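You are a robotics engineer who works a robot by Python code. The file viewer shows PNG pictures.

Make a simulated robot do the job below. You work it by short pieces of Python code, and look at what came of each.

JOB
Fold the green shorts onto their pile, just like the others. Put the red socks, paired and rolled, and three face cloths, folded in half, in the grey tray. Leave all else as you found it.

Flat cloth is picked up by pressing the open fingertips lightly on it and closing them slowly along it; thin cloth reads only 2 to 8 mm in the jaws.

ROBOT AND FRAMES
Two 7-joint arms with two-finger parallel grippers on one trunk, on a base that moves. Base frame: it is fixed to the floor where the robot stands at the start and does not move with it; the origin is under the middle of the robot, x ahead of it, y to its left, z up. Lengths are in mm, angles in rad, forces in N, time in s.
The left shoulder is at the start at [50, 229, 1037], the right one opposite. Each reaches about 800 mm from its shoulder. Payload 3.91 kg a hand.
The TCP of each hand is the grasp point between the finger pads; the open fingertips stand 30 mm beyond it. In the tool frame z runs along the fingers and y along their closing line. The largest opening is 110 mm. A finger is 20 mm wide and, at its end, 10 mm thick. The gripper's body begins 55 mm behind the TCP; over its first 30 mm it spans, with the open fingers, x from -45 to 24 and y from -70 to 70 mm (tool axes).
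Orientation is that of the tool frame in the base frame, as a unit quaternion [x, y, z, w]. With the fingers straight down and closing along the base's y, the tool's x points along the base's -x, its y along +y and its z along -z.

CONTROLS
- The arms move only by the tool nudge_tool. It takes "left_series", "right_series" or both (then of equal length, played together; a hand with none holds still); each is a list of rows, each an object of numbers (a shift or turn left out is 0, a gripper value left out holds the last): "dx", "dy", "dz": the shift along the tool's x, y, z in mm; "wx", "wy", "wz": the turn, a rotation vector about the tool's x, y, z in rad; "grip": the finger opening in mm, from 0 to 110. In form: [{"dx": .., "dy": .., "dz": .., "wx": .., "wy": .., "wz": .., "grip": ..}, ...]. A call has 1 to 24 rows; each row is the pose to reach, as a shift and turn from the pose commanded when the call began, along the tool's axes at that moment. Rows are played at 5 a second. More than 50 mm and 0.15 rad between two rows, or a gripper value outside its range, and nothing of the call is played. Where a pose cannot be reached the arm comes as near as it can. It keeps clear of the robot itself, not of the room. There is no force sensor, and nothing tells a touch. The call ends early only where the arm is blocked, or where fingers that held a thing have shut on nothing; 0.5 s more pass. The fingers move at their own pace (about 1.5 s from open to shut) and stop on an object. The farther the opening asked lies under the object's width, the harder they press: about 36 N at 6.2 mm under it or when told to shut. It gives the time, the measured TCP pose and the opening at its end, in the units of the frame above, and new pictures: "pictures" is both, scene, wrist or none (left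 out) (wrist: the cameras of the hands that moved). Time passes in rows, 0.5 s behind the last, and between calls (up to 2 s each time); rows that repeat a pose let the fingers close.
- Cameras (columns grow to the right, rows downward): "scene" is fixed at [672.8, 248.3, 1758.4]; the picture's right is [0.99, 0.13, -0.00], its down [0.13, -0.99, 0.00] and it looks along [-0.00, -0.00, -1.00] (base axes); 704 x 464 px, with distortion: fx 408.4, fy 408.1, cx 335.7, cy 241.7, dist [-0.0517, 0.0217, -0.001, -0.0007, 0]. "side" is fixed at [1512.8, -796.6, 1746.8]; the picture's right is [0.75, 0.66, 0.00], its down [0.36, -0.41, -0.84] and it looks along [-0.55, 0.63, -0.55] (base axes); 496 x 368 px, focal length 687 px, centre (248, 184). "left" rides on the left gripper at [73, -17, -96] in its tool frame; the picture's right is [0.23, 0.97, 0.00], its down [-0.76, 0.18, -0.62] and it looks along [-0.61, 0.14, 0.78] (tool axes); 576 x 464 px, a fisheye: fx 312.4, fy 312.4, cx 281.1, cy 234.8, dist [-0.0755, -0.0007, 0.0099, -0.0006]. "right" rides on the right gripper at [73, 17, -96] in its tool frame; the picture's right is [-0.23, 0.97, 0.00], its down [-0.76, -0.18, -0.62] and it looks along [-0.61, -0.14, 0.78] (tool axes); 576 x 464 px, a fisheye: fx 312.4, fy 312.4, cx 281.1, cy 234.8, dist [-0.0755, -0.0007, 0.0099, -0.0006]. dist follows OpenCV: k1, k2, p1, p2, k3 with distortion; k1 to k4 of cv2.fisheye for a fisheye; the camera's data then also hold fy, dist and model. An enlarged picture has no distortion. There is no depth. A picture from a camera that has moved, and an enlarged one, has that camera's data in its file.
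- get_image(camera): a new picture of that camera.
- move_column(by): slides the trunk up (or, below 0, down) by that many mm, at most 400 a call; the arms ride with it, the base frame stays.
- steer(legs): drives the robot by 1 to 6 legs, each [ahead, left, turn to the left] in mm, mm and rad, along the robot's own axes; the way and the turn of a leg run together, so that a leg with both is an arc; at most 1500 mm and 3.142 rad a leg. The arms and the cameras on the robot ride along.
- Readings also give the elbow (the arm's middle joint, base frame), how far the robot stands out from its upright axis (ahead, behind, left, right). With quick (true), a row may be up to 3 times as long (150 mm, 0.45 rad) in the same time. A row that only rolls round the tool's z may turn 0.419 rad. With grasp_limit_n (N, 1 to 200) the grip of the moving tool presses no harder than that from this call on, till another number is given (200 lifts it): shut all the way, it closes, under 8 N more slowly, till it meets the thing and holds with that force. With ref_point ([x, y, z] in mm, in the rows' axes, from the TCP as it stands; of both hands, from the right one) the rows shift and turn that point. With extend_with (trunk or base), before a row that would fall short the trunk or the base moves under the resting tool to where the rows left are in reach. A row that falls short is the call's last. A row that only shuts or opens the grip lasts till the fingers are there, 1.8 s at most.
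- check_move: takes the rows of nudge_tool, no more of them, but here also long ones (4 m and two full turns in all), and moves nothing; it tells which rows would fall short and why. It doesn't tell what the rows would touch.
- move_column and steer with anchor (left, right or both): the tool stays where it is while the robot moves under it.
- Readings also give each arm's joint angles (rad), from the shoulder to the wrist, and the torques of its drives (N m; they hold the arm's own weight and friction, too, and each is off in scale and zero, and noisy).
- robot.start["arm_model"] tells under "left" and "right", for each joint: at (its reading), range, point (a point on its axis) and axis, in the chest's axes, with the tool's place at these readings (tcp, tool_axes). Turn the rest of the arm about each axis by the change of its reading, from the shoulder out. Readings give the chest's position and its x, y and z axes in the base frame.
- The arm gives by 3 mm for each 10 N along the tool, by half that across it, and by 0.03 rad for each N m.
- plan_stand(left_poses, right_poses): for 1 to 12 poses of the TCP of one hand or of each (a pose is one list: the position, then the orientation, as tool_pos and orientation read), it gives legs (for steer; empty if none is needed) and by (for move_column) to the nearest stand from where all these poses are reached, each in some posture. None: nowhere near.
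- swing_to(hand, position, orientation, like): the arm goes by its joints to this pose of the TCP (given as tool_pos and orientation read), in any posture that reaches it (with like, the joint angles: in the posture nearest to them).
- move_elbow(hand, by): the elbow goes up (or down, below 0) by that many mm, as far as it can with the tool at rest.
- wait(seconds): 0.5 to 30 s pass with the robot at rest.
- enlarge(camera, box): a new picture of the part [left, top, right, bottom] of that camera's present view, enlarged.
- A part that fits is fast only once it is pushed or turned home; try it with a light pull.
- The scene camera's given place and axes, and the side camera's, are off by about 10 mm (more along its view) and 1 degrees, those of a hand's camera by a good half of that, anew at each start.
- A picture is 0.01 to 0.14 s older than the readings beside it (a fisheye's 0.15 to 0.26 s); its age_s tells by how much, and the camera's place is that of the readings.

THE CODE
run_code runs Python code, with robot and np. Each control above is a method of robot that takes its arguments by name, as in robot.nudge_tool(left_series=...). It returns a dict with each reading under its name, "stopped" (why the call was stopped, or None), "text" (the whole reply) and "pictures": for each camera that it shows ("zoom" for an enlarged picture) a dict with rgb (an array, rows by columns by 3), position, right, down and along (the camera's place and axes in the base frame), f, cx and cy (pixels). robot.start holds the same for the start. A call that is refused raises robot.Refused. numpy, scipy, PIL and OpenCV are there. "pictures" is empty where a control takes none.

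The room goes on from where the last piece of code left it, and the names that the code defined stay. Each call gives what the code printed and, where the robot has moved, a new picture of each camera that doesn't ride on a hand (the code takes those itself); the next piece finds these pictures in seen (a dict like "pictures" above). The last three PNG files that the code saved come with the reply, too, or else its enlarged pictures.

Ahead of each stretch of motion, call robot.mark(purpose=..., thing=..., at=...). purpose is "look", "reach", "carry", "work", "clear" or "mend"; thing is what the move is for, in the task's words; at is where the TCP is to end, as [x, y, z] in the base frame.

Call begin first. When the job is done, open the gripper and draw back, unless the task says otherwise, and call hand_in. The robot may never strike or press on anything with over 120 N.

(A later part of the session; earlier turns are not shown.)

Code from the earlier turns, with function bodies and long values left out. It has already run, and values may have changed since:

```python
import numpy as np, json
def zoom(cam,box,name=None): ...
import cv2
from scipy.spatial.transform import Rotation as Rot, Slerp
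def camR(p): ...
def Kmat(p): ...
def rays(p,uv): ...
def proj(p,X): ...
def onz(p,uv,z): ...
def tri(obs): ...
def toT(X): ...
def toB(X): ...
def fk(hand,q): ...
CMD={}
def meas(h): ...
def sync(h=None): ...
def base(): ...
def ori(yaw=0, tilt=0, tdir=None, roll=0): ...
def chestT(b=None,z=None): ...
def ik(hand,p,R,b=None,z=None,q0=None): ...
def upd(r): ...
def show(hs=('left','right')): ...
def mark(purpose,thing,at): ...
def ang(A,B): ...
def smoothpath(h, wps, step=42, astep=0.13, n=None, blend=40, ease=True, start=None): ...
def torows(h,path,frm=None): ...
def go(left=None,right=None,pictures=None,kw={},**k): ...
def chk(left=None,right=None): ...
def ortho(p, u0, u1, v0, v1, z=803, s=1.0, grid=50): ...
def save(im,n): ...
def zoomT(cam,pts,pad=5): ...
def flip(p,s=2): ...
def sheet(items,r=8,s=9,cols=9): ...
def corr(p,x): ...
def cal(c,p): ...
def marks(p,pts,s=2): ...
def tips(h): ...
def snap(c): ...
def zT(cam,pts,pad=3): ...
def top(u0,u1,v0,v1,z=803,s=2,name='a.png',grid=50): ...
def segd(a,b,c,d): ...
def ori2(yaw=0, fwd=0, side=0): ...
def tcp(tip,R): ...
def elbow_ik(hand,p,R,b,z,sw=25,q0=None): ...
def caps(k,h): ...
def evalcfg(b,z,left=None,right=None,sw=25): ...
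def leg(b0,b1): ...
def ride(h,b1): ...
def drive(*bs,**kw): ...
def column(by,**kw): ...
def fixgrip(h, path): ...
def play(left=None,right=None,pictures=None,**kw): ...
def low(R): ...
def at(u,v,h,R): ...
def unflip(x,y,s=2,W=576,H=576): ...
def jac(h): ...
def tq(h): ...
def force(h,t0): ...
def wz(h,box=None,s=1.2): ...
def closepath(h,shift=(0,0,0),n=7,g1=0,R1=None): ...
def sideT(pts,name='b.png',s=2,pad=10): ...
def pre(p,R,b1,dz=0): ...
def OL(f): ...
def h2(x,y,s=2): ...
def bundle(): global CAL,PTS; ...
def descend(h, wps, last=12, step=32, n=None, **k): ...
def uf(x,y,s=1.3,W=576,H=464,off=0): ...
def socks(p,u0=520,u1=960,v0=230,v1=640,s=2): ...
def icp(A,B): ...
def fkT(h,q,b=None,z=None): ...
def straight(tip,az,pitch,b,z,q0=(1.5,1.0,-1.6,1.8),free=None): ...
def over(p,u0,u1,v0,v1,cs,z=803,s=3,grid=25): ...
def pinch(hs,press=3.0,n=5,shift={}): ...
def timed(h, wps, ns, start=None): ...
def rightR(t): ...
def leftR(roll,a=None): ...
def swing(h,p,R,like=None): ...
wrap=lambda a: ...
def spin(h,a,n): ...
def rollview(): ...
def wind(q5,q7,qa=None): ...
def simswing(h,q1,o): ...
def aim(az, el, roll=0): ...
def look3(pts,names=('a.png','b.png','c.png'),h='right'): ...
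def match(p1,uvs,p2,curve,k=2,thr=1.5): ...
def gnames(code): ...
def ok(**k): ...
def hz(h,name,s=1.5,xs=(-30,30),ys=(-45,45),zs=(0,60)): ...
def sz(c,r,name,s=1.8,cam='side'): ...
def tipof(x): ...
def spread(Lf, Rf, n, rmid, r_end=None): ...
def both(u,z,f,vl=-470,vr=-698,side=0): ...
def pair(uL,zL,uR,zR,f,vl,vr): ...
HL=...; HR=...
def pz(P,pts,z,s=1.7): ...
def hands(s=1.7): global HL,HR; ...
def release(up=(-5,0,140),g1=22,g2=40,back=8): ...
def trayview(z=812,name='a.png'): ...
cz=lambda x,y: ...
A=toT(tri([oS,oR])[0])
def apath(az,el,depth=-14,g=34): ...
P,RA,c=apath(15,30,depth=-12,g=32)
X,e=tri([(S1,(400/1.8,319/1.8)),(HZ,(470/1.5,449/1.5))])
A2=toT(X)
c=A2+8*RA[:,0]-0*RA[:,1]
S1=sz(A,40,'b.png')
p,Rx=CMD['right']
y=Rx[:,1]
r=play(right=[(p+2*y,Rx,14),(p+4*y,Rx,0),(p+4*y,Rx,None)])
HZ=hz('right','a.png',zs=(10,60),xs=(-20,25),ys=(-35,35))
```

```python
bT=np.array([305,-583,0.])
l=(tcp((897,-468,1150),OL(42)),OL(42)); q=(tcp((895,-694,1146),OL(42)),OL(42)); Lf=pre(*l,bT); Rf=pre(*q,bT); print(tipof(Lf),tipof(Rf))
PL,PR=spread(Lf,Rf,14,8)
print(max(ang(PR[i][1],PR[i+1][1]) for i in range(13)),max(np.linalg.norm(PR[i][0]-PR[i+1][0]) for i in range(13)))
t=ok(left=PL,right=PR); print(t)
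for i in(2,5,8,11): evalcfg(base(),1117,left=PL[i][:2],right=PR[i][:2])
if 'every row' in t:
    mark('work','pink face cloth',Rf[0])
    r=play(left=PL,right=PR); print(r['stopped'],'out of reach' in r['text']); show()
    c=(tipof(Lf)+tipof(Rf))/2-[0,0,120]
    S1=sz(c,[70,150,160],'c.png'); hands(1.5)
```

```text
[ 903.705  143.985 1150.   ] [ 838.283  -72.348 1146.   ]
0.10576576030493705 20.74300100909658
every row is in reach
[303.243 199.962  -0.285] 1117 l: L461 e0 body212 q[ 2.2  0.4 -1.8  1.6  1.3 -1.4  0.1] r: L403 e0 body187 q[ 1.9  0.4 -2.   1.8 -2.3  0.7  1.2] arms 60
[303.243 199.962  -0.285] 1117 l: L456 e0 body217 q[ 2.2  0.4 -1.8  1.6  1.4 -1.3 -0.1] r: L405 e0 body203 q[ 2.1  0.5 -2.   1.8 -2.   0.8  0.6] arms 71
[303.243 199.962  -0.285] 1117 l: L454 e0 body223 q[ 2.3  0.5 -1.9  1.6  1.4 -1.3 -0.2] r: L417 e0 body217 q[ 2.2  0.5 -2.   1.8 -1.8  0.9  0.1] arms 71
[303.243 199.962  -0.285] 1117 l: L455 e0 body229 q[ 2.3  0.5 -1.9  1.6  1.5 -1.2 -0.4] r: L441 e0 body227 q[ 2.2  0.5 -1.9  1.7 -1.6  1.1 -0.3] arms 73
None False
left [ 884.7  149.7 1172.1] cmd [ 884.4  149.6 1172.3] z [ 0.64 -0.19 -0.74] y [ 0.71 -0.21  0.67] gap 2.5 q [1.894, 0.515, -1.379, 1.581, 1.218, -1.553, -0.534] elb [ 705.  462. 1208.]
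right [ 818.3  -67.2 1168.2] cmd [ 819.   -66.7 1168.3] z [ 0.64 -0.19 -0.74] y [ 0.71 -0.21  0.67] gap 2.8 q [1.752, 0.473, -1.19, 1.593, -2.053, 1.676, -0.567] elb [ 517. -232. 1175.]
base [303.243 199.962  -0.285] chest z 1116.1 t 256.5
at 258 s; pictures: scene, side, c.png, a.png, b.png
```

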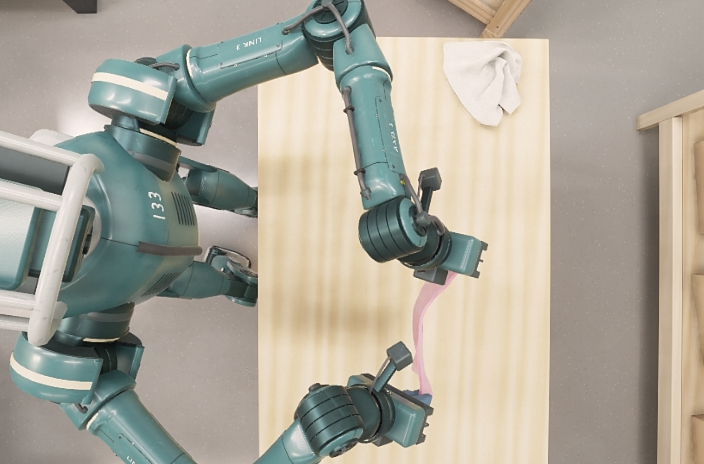

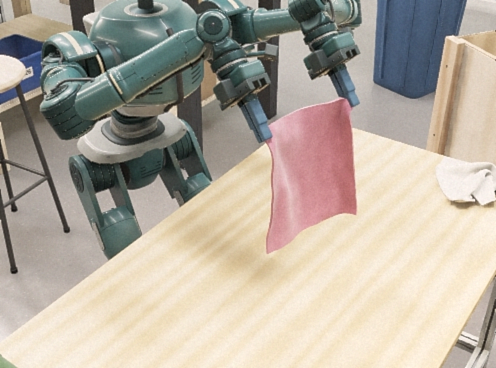

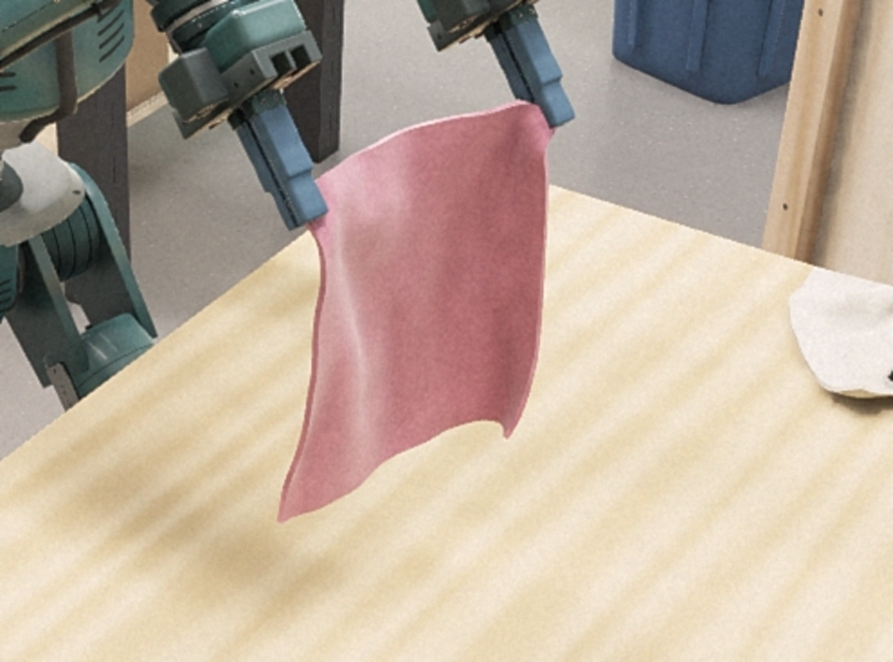

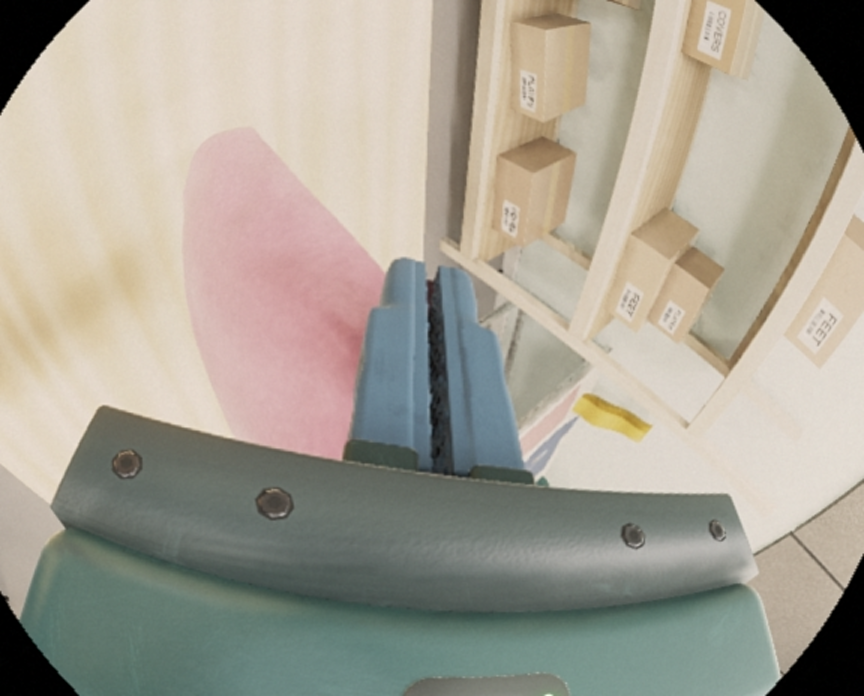

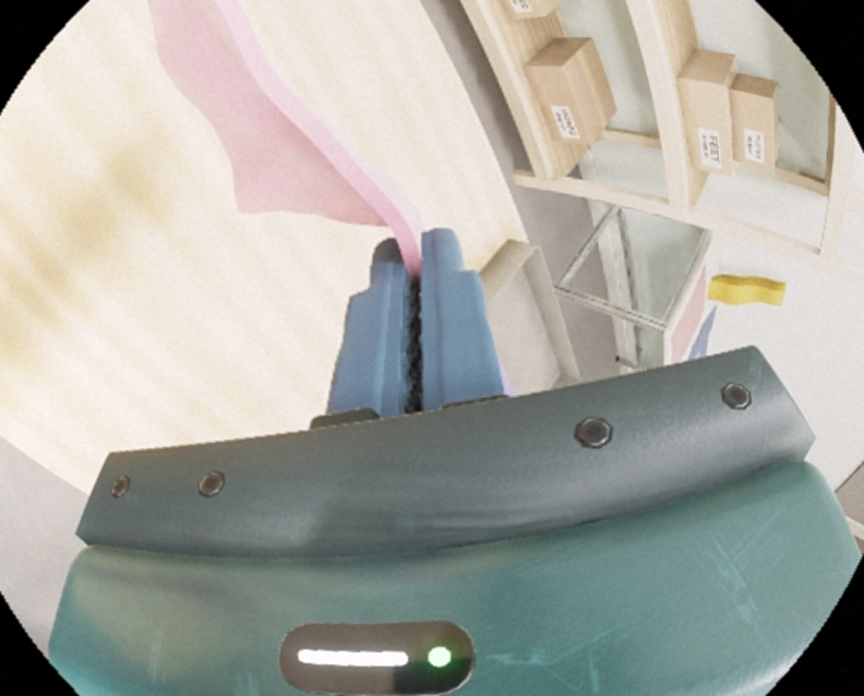

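```python
def rel(P,h):
    b=base(); return (Rot.from_euler('z',-b[2]).apply(P-tipof(meas(h)))).round(0)
X,e=tri([(S1,(508/1.8,437/1.8)),(HL,(252/1.5,128/1.5))]); BL=toT(X); print(BL,e,rel(BL,'left'))
X,e=tri([(S1,(279/1.8,521/1.8)),(HR,(240/1.5,213/1.5))]); BR=toT(X); print(BR,e,rel(BR,'right'))
print(np.linalg.norm(BL-BR))
S2=sz(tipof(meas('left')),35,'c.png',s=1.5)
mark('carry','pink face cloth',l[0])
r=drive(bT); print(r['stopped']); show(); hands()
```

```text
[927.368 110.503 906.751] [22.0, 22.0] [  32.  -26. -243.]
[842.774 -96.428 923.518] [6.7, 6.7] [  12.  -21. -222.]
224.18300929910689
None
left [ 876.7 -469.7 1172.1] cmd [ 876.7 -469.7 1172.1] z [ 0.67 -0.01 -0.74] y [ 0.74 -0.    0.67] gap 2.5 q [1.894, 0.515, -1.381, 1.581, 1.216, -1.553, -0.536] elb [ 617. -221. 1209.]
right [ 873.7 -695.8 1168.5] cmd [ 873.7 -695.8 1168.5] z [ 0.67 -0.   -0.74] y [ 0.74 -0.    0.67] gap 2.8 q [1.754, 0.471, -1.194, 1.595, -2.058, 1.677, -0.565] elb [ 630. -938. 1175.]
base [ 305.301 -582.499   -0.002] chest z 1116.0 t 267.2
at 268 s; pictures: scene, side, c.png, a.png, b.png
```

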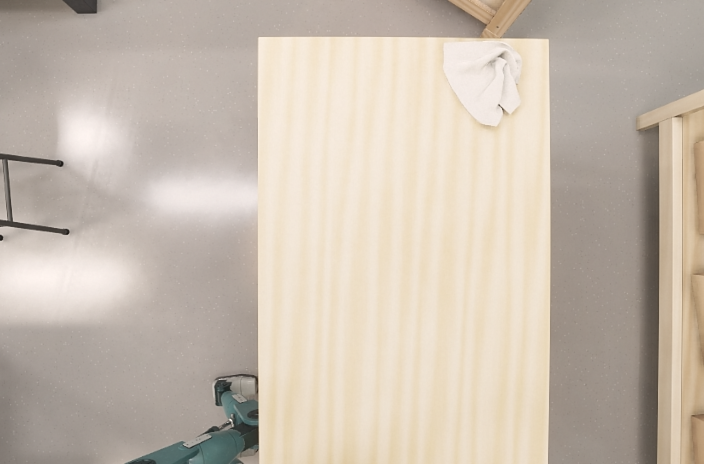

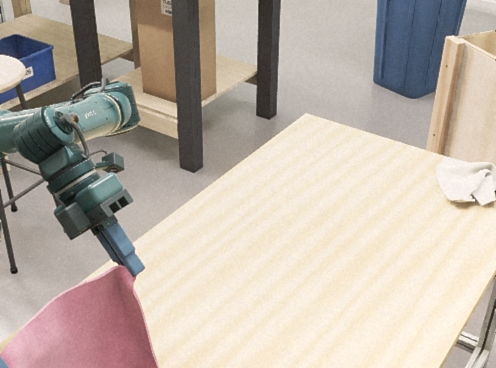

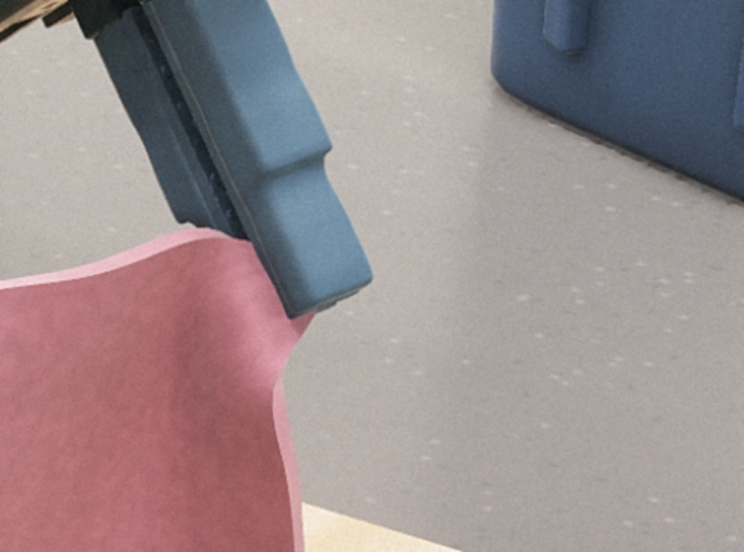

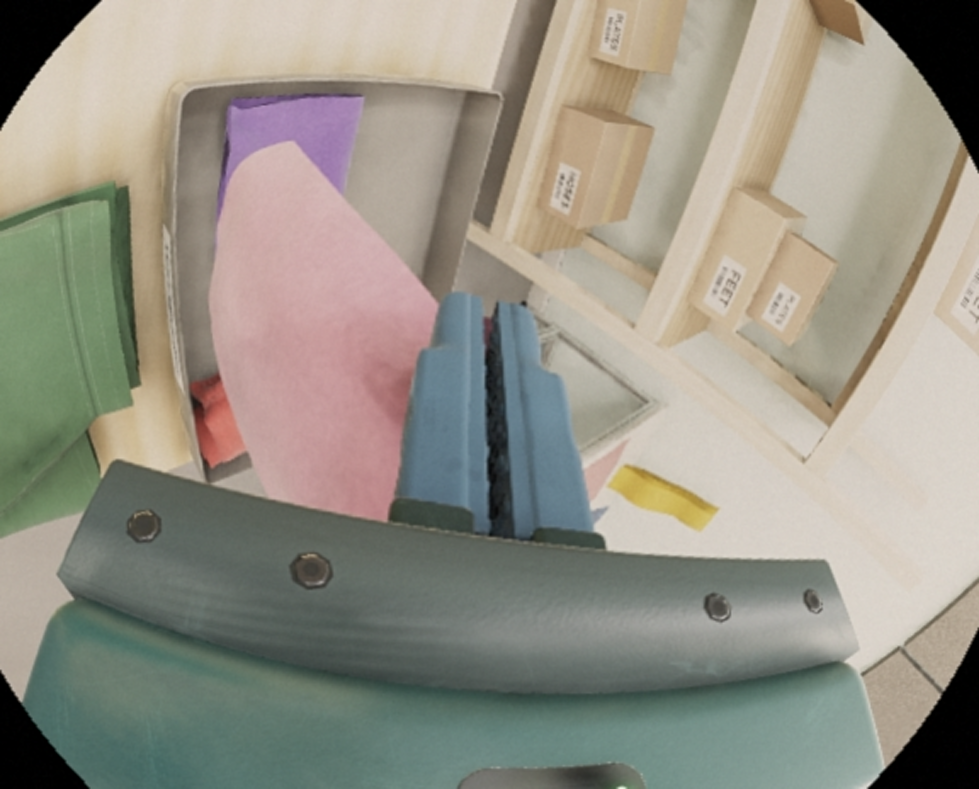

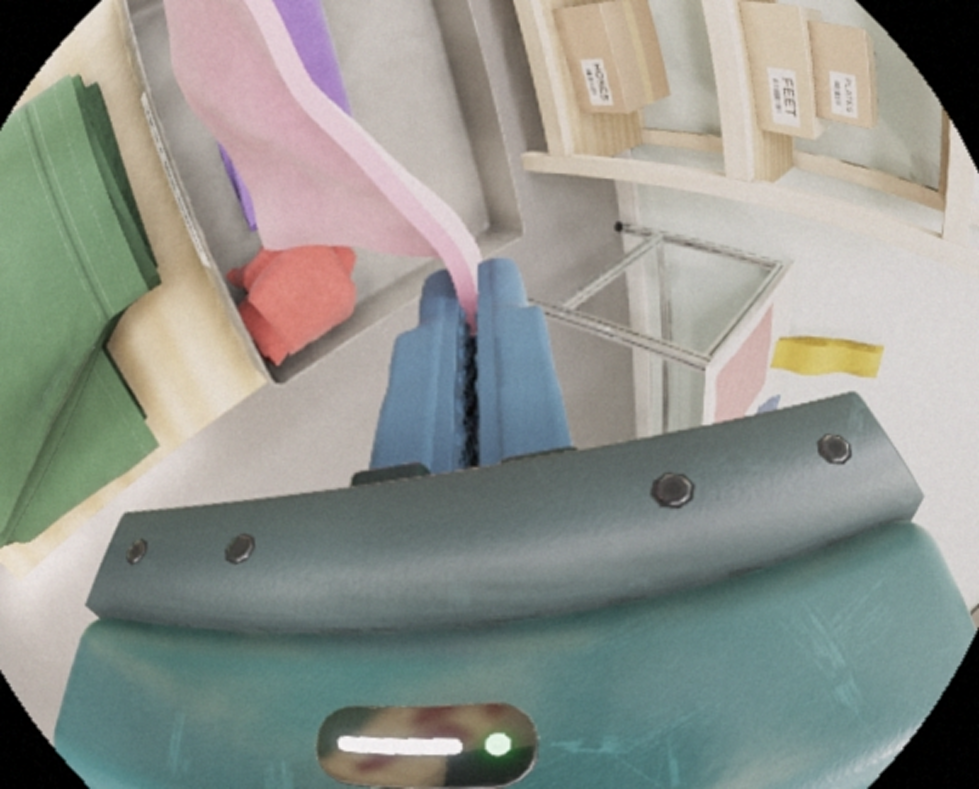

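```python
for z in(895,910):
    pz(HL,[(294,142),(262,148),(232,175),(216,240),(210,300),(222,390),(245,455)],z); pz(HR,[(265,249),(255,210),(225,150),(180,80),(168,10)],z+8)
pz(HL,[(230,99),(363,97)],812); pz(HR,[(252,231)],810)
HLz=zT('left',[(u,v,z) for u in(880,1000) for v in(-450,-620) for z in(803,920)]); save(cv2.resize(HLz['rgb'],None,fx=1.4,fy=1.4,interpolation=cv2.INTER_CUBIC),'a.png')
```

```text
(294, 142) 895 [ 956. -481.  895.]
(262, 148) 895 [ 932. -484.  895.]
(232, 175) 895 [ 912. -501.  895.]
(216, 240) 895 [ 902. -548.  895.]
(210, 300) 895 [ 897. -595.  895.]
(222, 390) 895 [ 903. -683.  895.]
(245, 455) 895 [ 919. -768.  895.]
(265, 249) 903 [ 909. -720.  903.]
(255, 210) 903 [ 913. -691.  903.]
(225, 150) 903 [ 908. -642.  903.]
(180, 80) 903 [ 894. -580.  903.]
(168, 10) 903 [ 900. -524.  903.]
(294, 142) 910 [ 949. -477.  910.]
(262, 148) 910 [ 926. -480.  910.]
(232, 175) 910 [ 907. -496.  910.]
(216, 240) 910 [ 897. -541.  910.]
(210, 300) 910 [ 893. -587.  910.]
(222, 390) 910 [ 898. -670.  910.]
(245, 455) 910 [ 914. -752.  910.]
(265, 249) 918 [ 905. -716.  918.]
(255, 210) 918 [ 909. -689.  918.]
(225, 150) 918 [ 904. -641.  918.]
(180, 80) 918 [ 891. -582.  918.]
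(168, 10) 918 [ 896. -528.  918.]
(230, 99) 812 [ 930. -458.  812.]
(363, 97) 812 [1057. -459.  812.]
(252, 231) 810 [ 929. -723.  810.]
at 268 s; pictures: a.png
```

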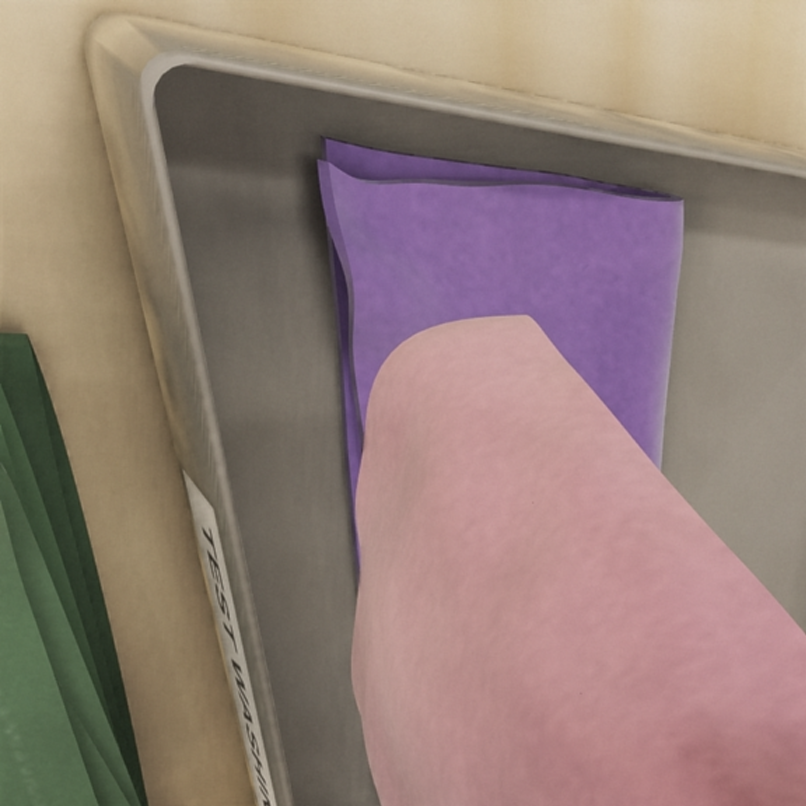

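```python
Rl=ori2(-90,20,8); Rq=ori2(-90,34,2)
WL=[(tcp((918,-461,1098),Rl),Rl)]; WR=[(tcp((915,-704,1086),Rq),Rq)]
evalcfg(base(),1116,left=WL[0],right=WR[0]); t=ok(left=WL,right=WR); print(t)
mark('work','pink face cloth',WL[0][0])
r=go(left=WL,right=WR,step=16,astep=.08); print(r['stopped'],'out of reach' in r['text']); show(); hands()
```

```text
[ 305.301 -582.499   -0.002] 1116 l: L539 e0 body219 q[ 2.1  0.3 -1.9  1.1  1.8 -1.5 -0.8] r: L474 e0 body241 q[ 2.2  0.5 -2.   1.5 -1.5  1.2 -0.5] arms 78
every row is in reach
None False
left [ 907.9 -465.3 1126.1] cmd [ 907.7 -464.9 1125.9] z [ 0.34  0.13 -0.93] y [ 0.94 -0.04  0.34] gap 2.5 q [1.864, 0.283, -1.438, 1.096, 1.372, -1.745, -0.82] elb [ 642. -288. 1207.]
right [ 898.6 -705.4 1110.5] cmd [ 898.2 -704.9 1110.9] z [ 0.56  0.02 -0.83] y [ 0.83 -0.02  0.56] gap 2.8 q [1.663, 0.468, -1.213, 1.478, -2.005, 1.618, -0.637] elb [ 635. -937. 1149.]
base [ 305.389 -582.61    -0.002] chest z 1116.0 t 269.4
at 270 s; pictures: scene, side, a.png, b.png
```

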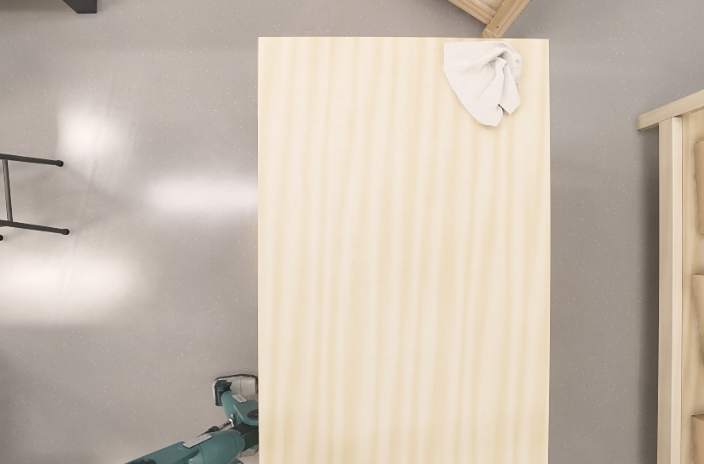

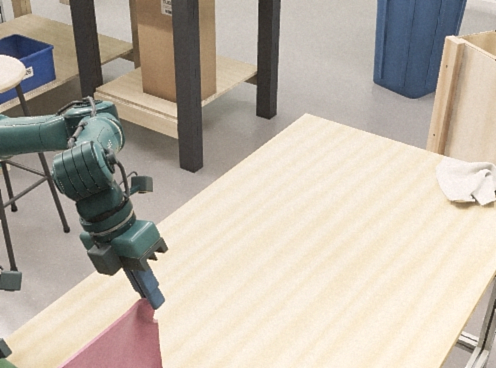

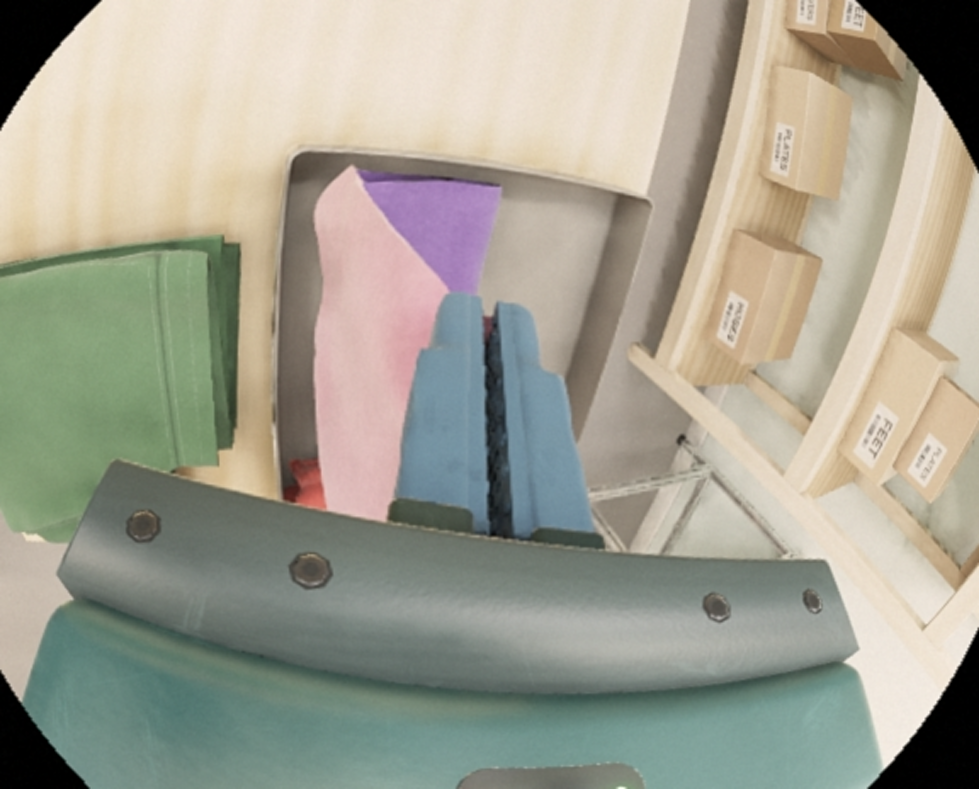

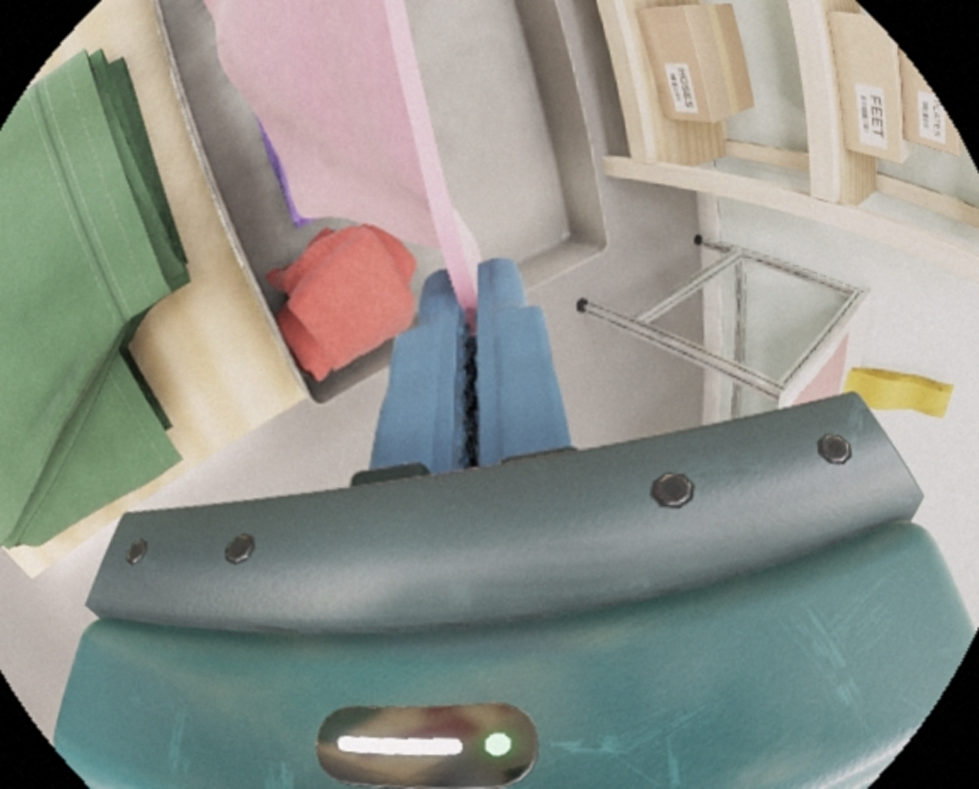

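```python
hands()
for z in(845,):
    pz(HL,[(354,166),(330,185),(314,215),(321,275),(314,340),(318,420),(328,505)],z); pz(HR,[(300,218),(285,175),(262,120),(222,60),(205,5)],z+3)
HRz=zT('right',[(u,v,z) for u in(890,980) for v in(-640,-760) for z in(803,870)]); save(cv2.resize(HRz['rgb'],None,fx=1.4,fy=1.4,interpolation=cv2.INTER_CUBIC),'b.png')
HLz=zT('left',[(u,v,z) for u in(890,980) for v in(-440,-580) for z in(803,870)]); save(cv2.resize(HLz['rgb'],None,fx=1.4,fy=1.4,interpolation=cv2.INTER_CUBIC),'a.png')
```

```text
(354, 166) 845 [ 923. -451.  845.]
(330, 185) 845 [ 908. -466.  845.]
(314, 215) 845 [ 899. -488.  845.]
(321, 275) 845 [ 909. -534.  845.]
(314, 340) 845 [ 907. -588.  845.]
(318, 420) 845 [ 914. -663.  845.]
(328, 505) 845 [ 925. -764.  845.]
(300, 218) 848 [ 925. -710.  848.]
(285, 175) 848 [ 926. -677.  848.]
(262, 120) 848 [ 924. -633.  848.]
(222, 60) 848 [ 911. -579.  848.]
(205, 5) 848 [ 910. -531.  848.]
at 270 s; pictures: b.png, a.png
```

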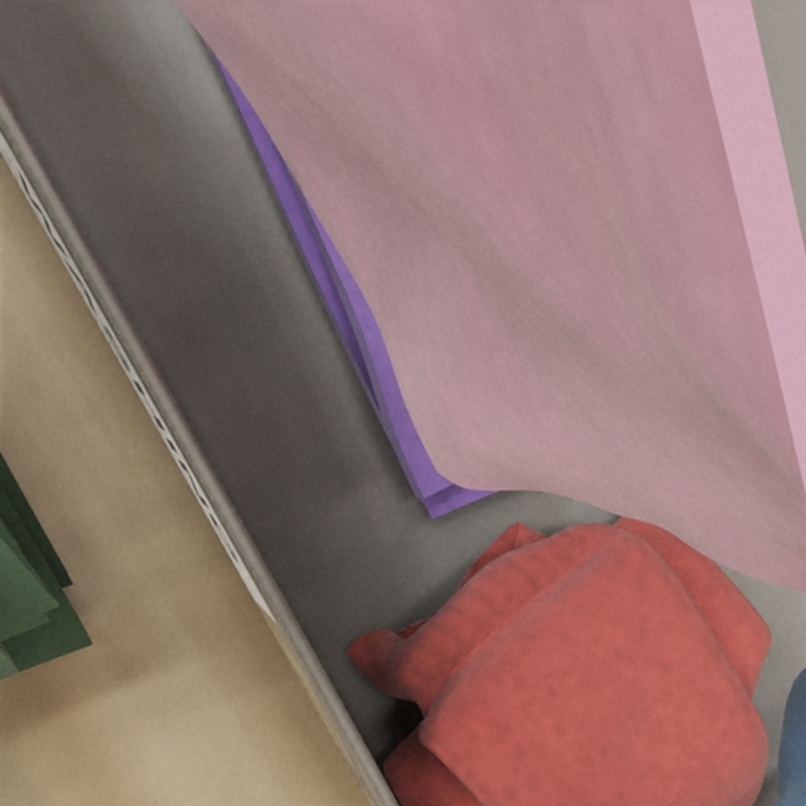

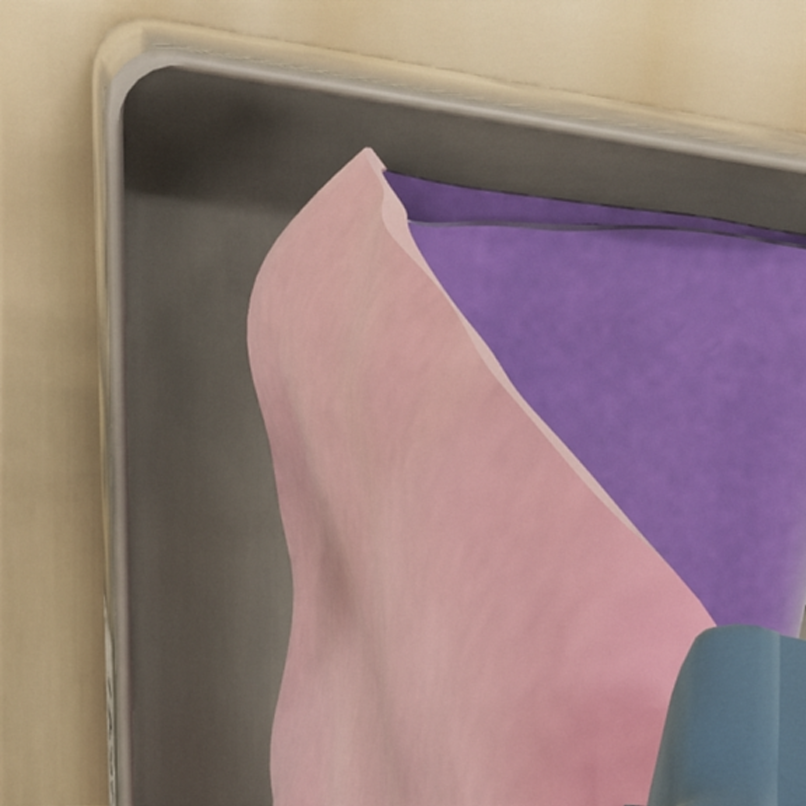

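```python
def pair2(uL,zL,fL,uR,zR,fR,vl,vr,sl=8,sr=2):
    Rl=ori2(-90,fL,sl); Rq=ori2(-90,fR,sr); return (tcp((uL,vl,zL),Rl),Rl),(tcp((uR,vr,zR),Rq),Rq)
vl,vr=-469,-709
K=[(945,1070,23,932,1060,35),(980,1044,29,970,1033,37),(1023,1006,37,1017,994,41),(1090,948,48,1088,935,48),(1048,922,41,1052,909,41),(996,886,31,1005,878,31)]
WW=[pair2(*k,vl,vr) for k in K]; ns=[3,2,3,4,3,4]
PL=timed('left',[w[0] for w in WW],ns); PR=timed('right',[w[1] for w in WW],ns)
print([round(np.linalg.norm(tipof(a)-tipof(b))) for a,b in zip(PL,PR)])
t=ok(left=PL,right=PR); print(t)
if 'every row' in t:
    mark('work','pink face cloth',WW[-1][0][0])
    r=play(left=PL,right=PR); print(r['stopped'],'out of reach' in r['text']); show(); hands()
```

```text
[242, 241, 241, 241, 240, 240, 240, 240, 240, 240, 240, 240, 240, 240, 240, 240, 240, 240, 240]
every row is in reach
None False
left [ 980.4 -472.   911.5] cmd [ 980.5 -472.6  911.5] z [ 0.52  0.12 -0.85] y [ 0.86 -0.07  0.51] gap 2.5 q [1.508, 0.255, -1.609, 1.038, 1.045, -1.222, -0.716] elb [ 657. -297. 1097.]
right [ 988.9 -709.9  903. ] cmd [ 989.5 -709.9  903.7] z [ 0.51  0.03 -0.86] y [ 0.86 -0.01  0.51] gap 2.8 q [1.367, 0.316, -1.346, 1.03, -2.15, 1.176, -0.817] elb [ 647. -891. 1060.]
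base [ 305.389 -582.61    -0.002] chest z 1116.5 t 274.6
at 275 s; pictures: scene, side, a.png, b.png
```

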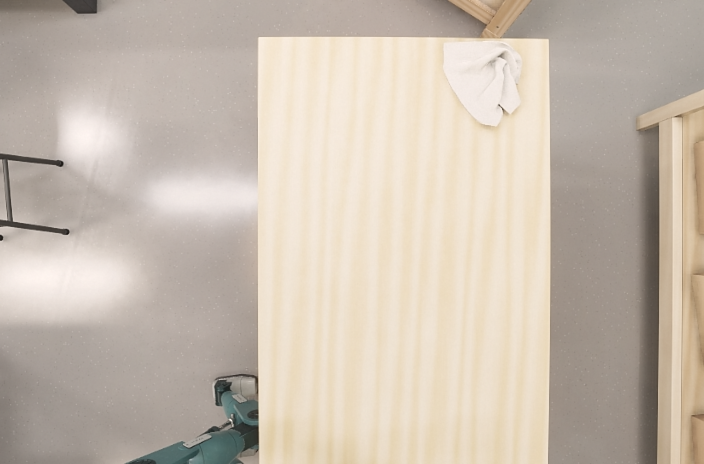

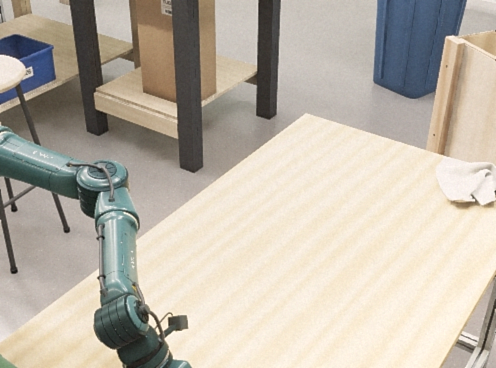

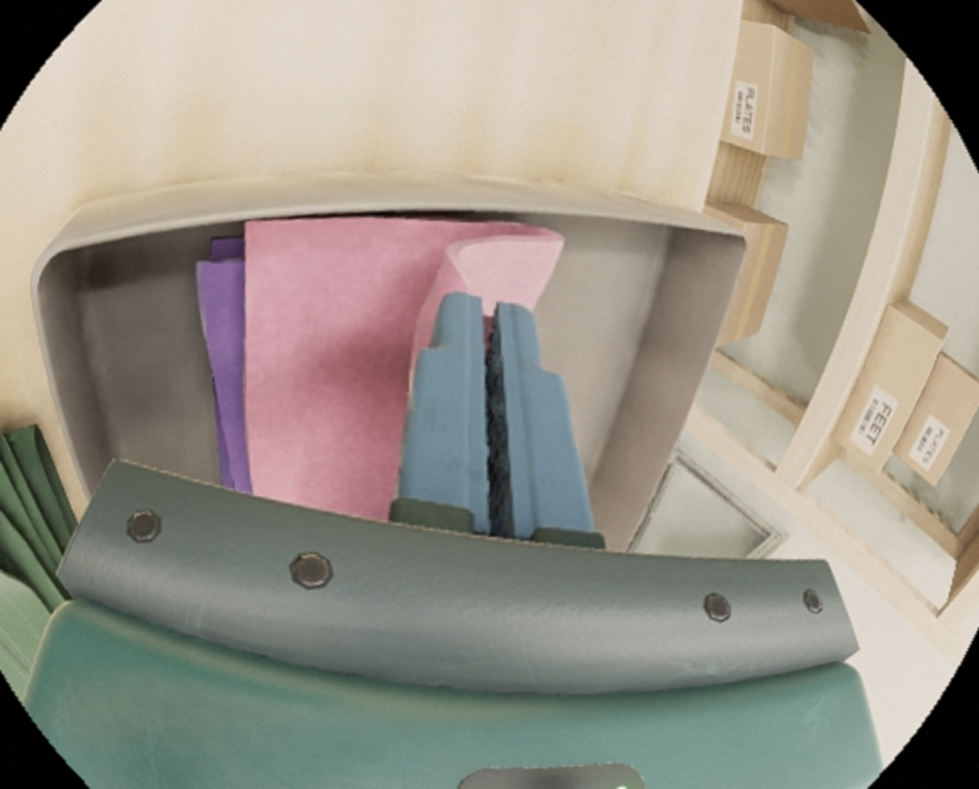

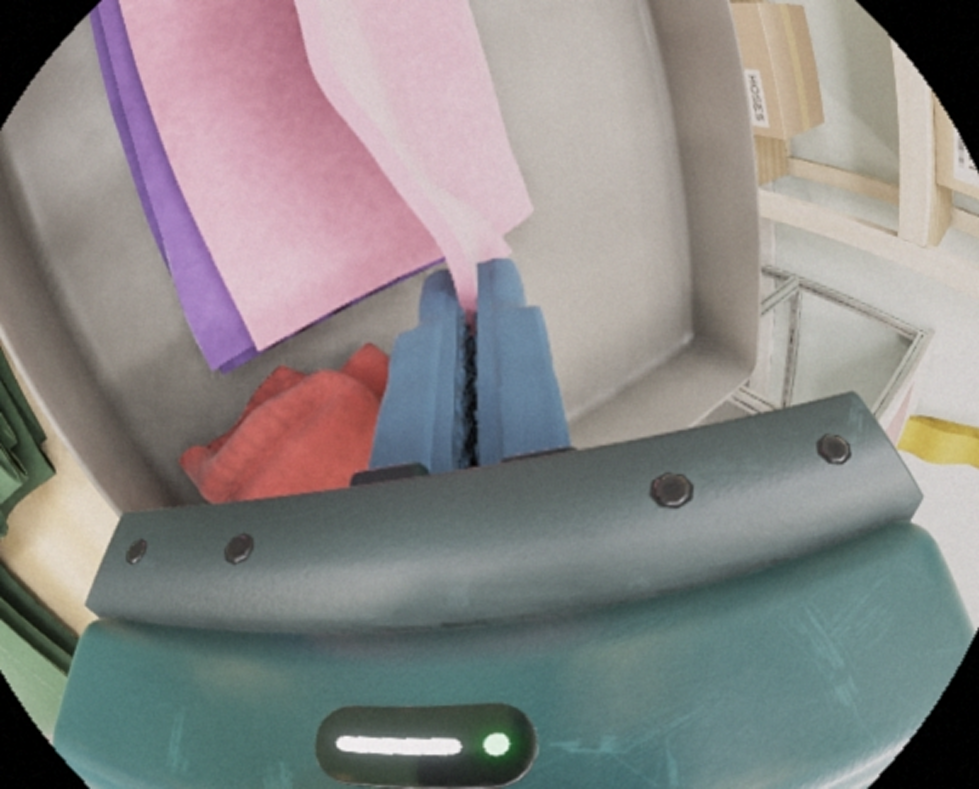

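```python
pz(HL,[(246,221),(244,350),(252,490),(420,218)],818); pz(HL,[(564,238)],822)
pz(HR,[(259,351),(180,190),(120,5),(440,257)],815); pz(HR,[(534,210),(470,5)],820)
```

```text
(246, 221) 818 [ 944. -452.  818.]
(244, 350) 818 [ 943. -500.  818.]
(252, 490) 818 [ 941. -567.  818.]
(420, 218) 818 [1010. -454.  818.]
(564, 238) 822 [1081. -460.  822.]
(259, 351) 815 [ 944. -720.  815.]
(180, 190) 815 [ 941. -653.  815.]
(120, 5) 815 [ 940. -575.  815.]
(440, 257) 815 [1021. -718.  815.]
(534, 210) 820 [1065. -713.  820.]
(470, 5) 820 [1060. -621.  820.]
at 275 s; pictures: none, as the robot has not moved
```

```python
WW=[pair2(962,858,26,975,850,26,-466,-709),pair2(946,826,22,957,823,22,-464,-709)]; ns=[4,4]
PL=timed('left',[w[0] for w in WW],ns); PR=timed('right',[w[1] for w in WW],ns)
mark('work','pink face cloth',WW[-1][0][0])
r=play(left=PL,right=PR); print(r['stopped'],'out of reach' in r['text']); show(); hands()
```

```text
None False
left [ 934.6 -468.3  855. ] cmd [ 934.8 -467.9  853.5] z [ 0.38  0.13 -0.92] y [ 0.93 -0.06  0.37] gap 2.5 q [1.435, 0.3, -1.634, 1.136, 1.103, -1.279, -0.667] elb [ 652. -283. 1075.]
right [ 945.5 -710.7  851.7] cmd [ 945.8 -710.   850.8] z [ 0.38  0.03 -0.93] y [ 0.93 -0.02  0.38] gap 2.8 q [1.292, 0.356, -1.365, 1.115, -2.093, 1.244, -0.784] elb [ 640. -903. 1039.]
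base [ 305.389 -582.61    -0.002] chest z 1117.1 t 277.0
at 277 s; pictures: scene, side, a.png, b.png
```

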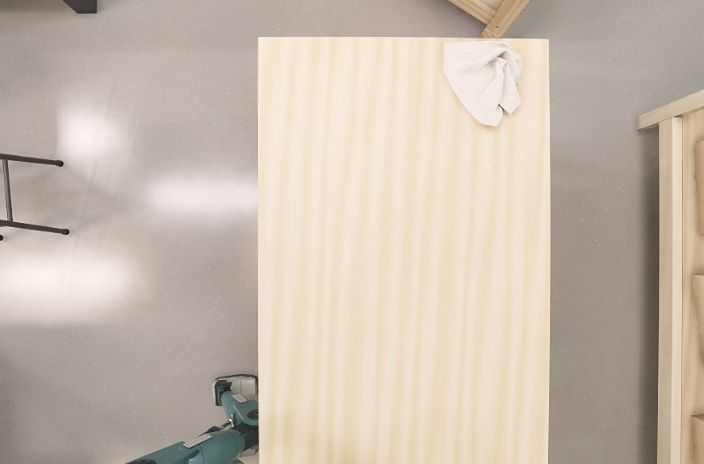

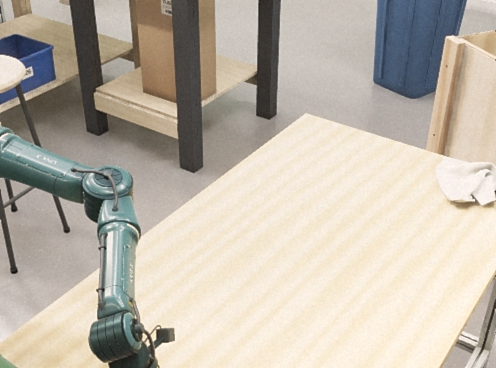

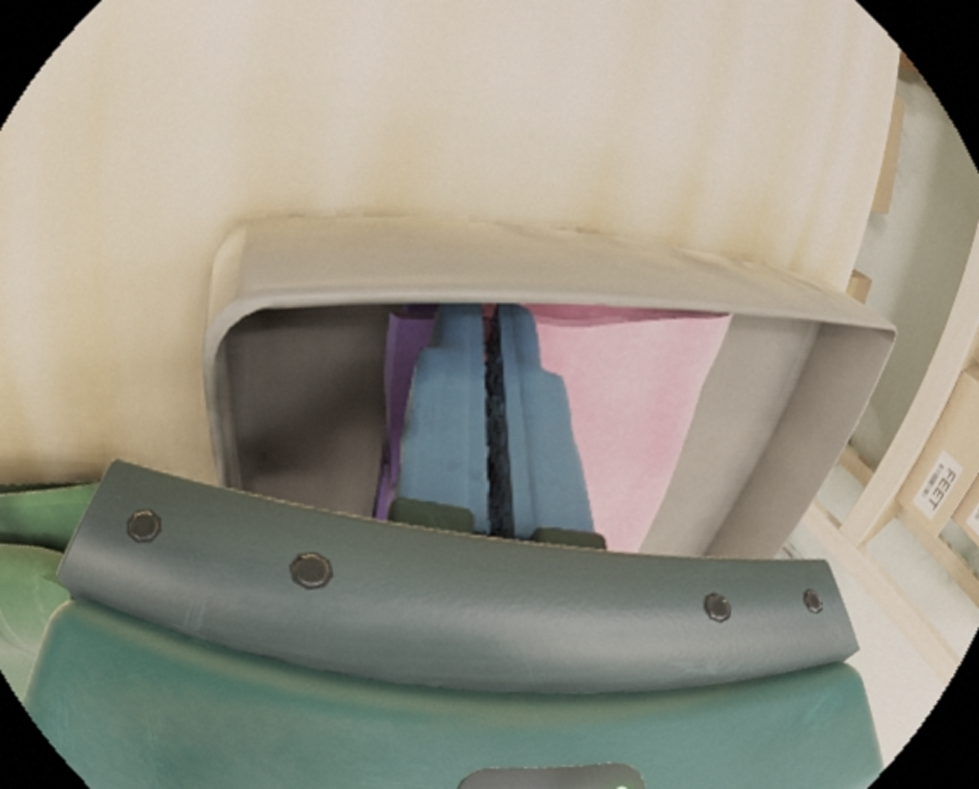

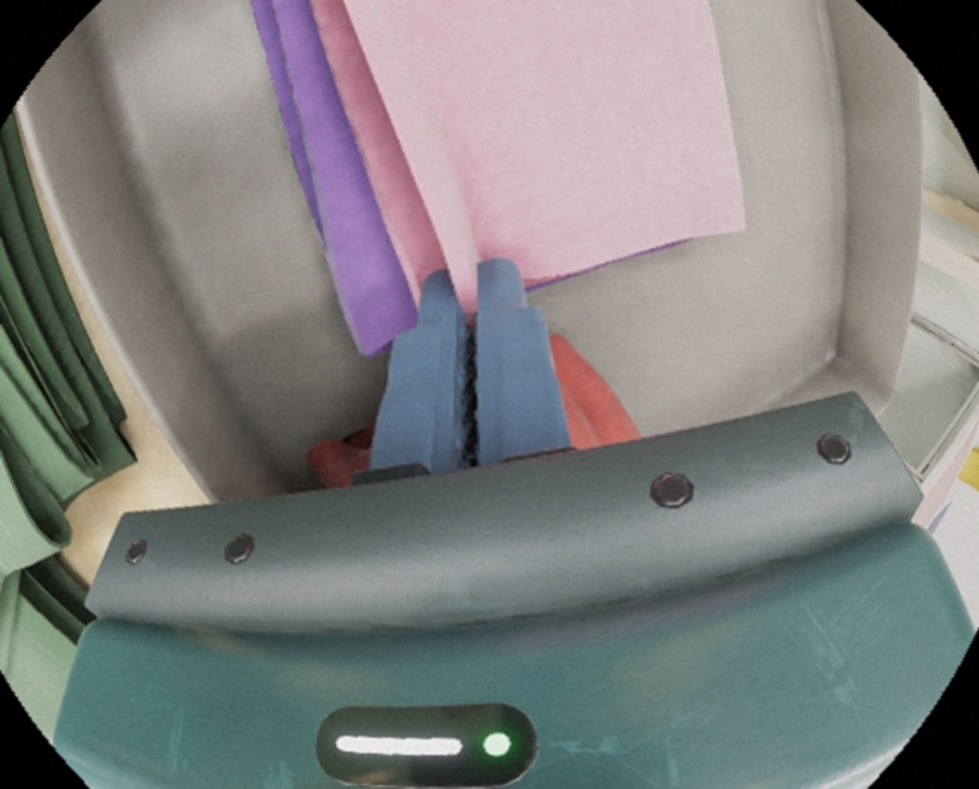

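```python
r=release(up=(-12,0,132)); show(); hands(); _=trayview(821,'c.png')
```

```text
None False
left [ 922.7 -467.3  986.1] cmd [ 922.8 -467.9  985.5] z [ 0.37  0.13 -0.92] y [ 0.93 -0.05  0.37] gap 40.2 q [1.646, 0.347, -1.545, 1.244, 1.241, -1.504, -0.702] elb [ 651. -269. 1138.]
right [ 933.5 -710.3  982.8] cmd [ 933.8 -710.   982.8] z [ 0.37  0.03 -0.93] y [ 0.93 -0.01  0.37] gap 40.2 q [1.496, 0.393, -1.29, 1.229, -1.976, 1.492, -0.775] elb [ 645. -915. 1099.]
base [ 305.289 -582.598   -0.002] chest z 1115.3 t 279.4
at 279 s; pictures: scene, side, a.png, b.png, c.png
```

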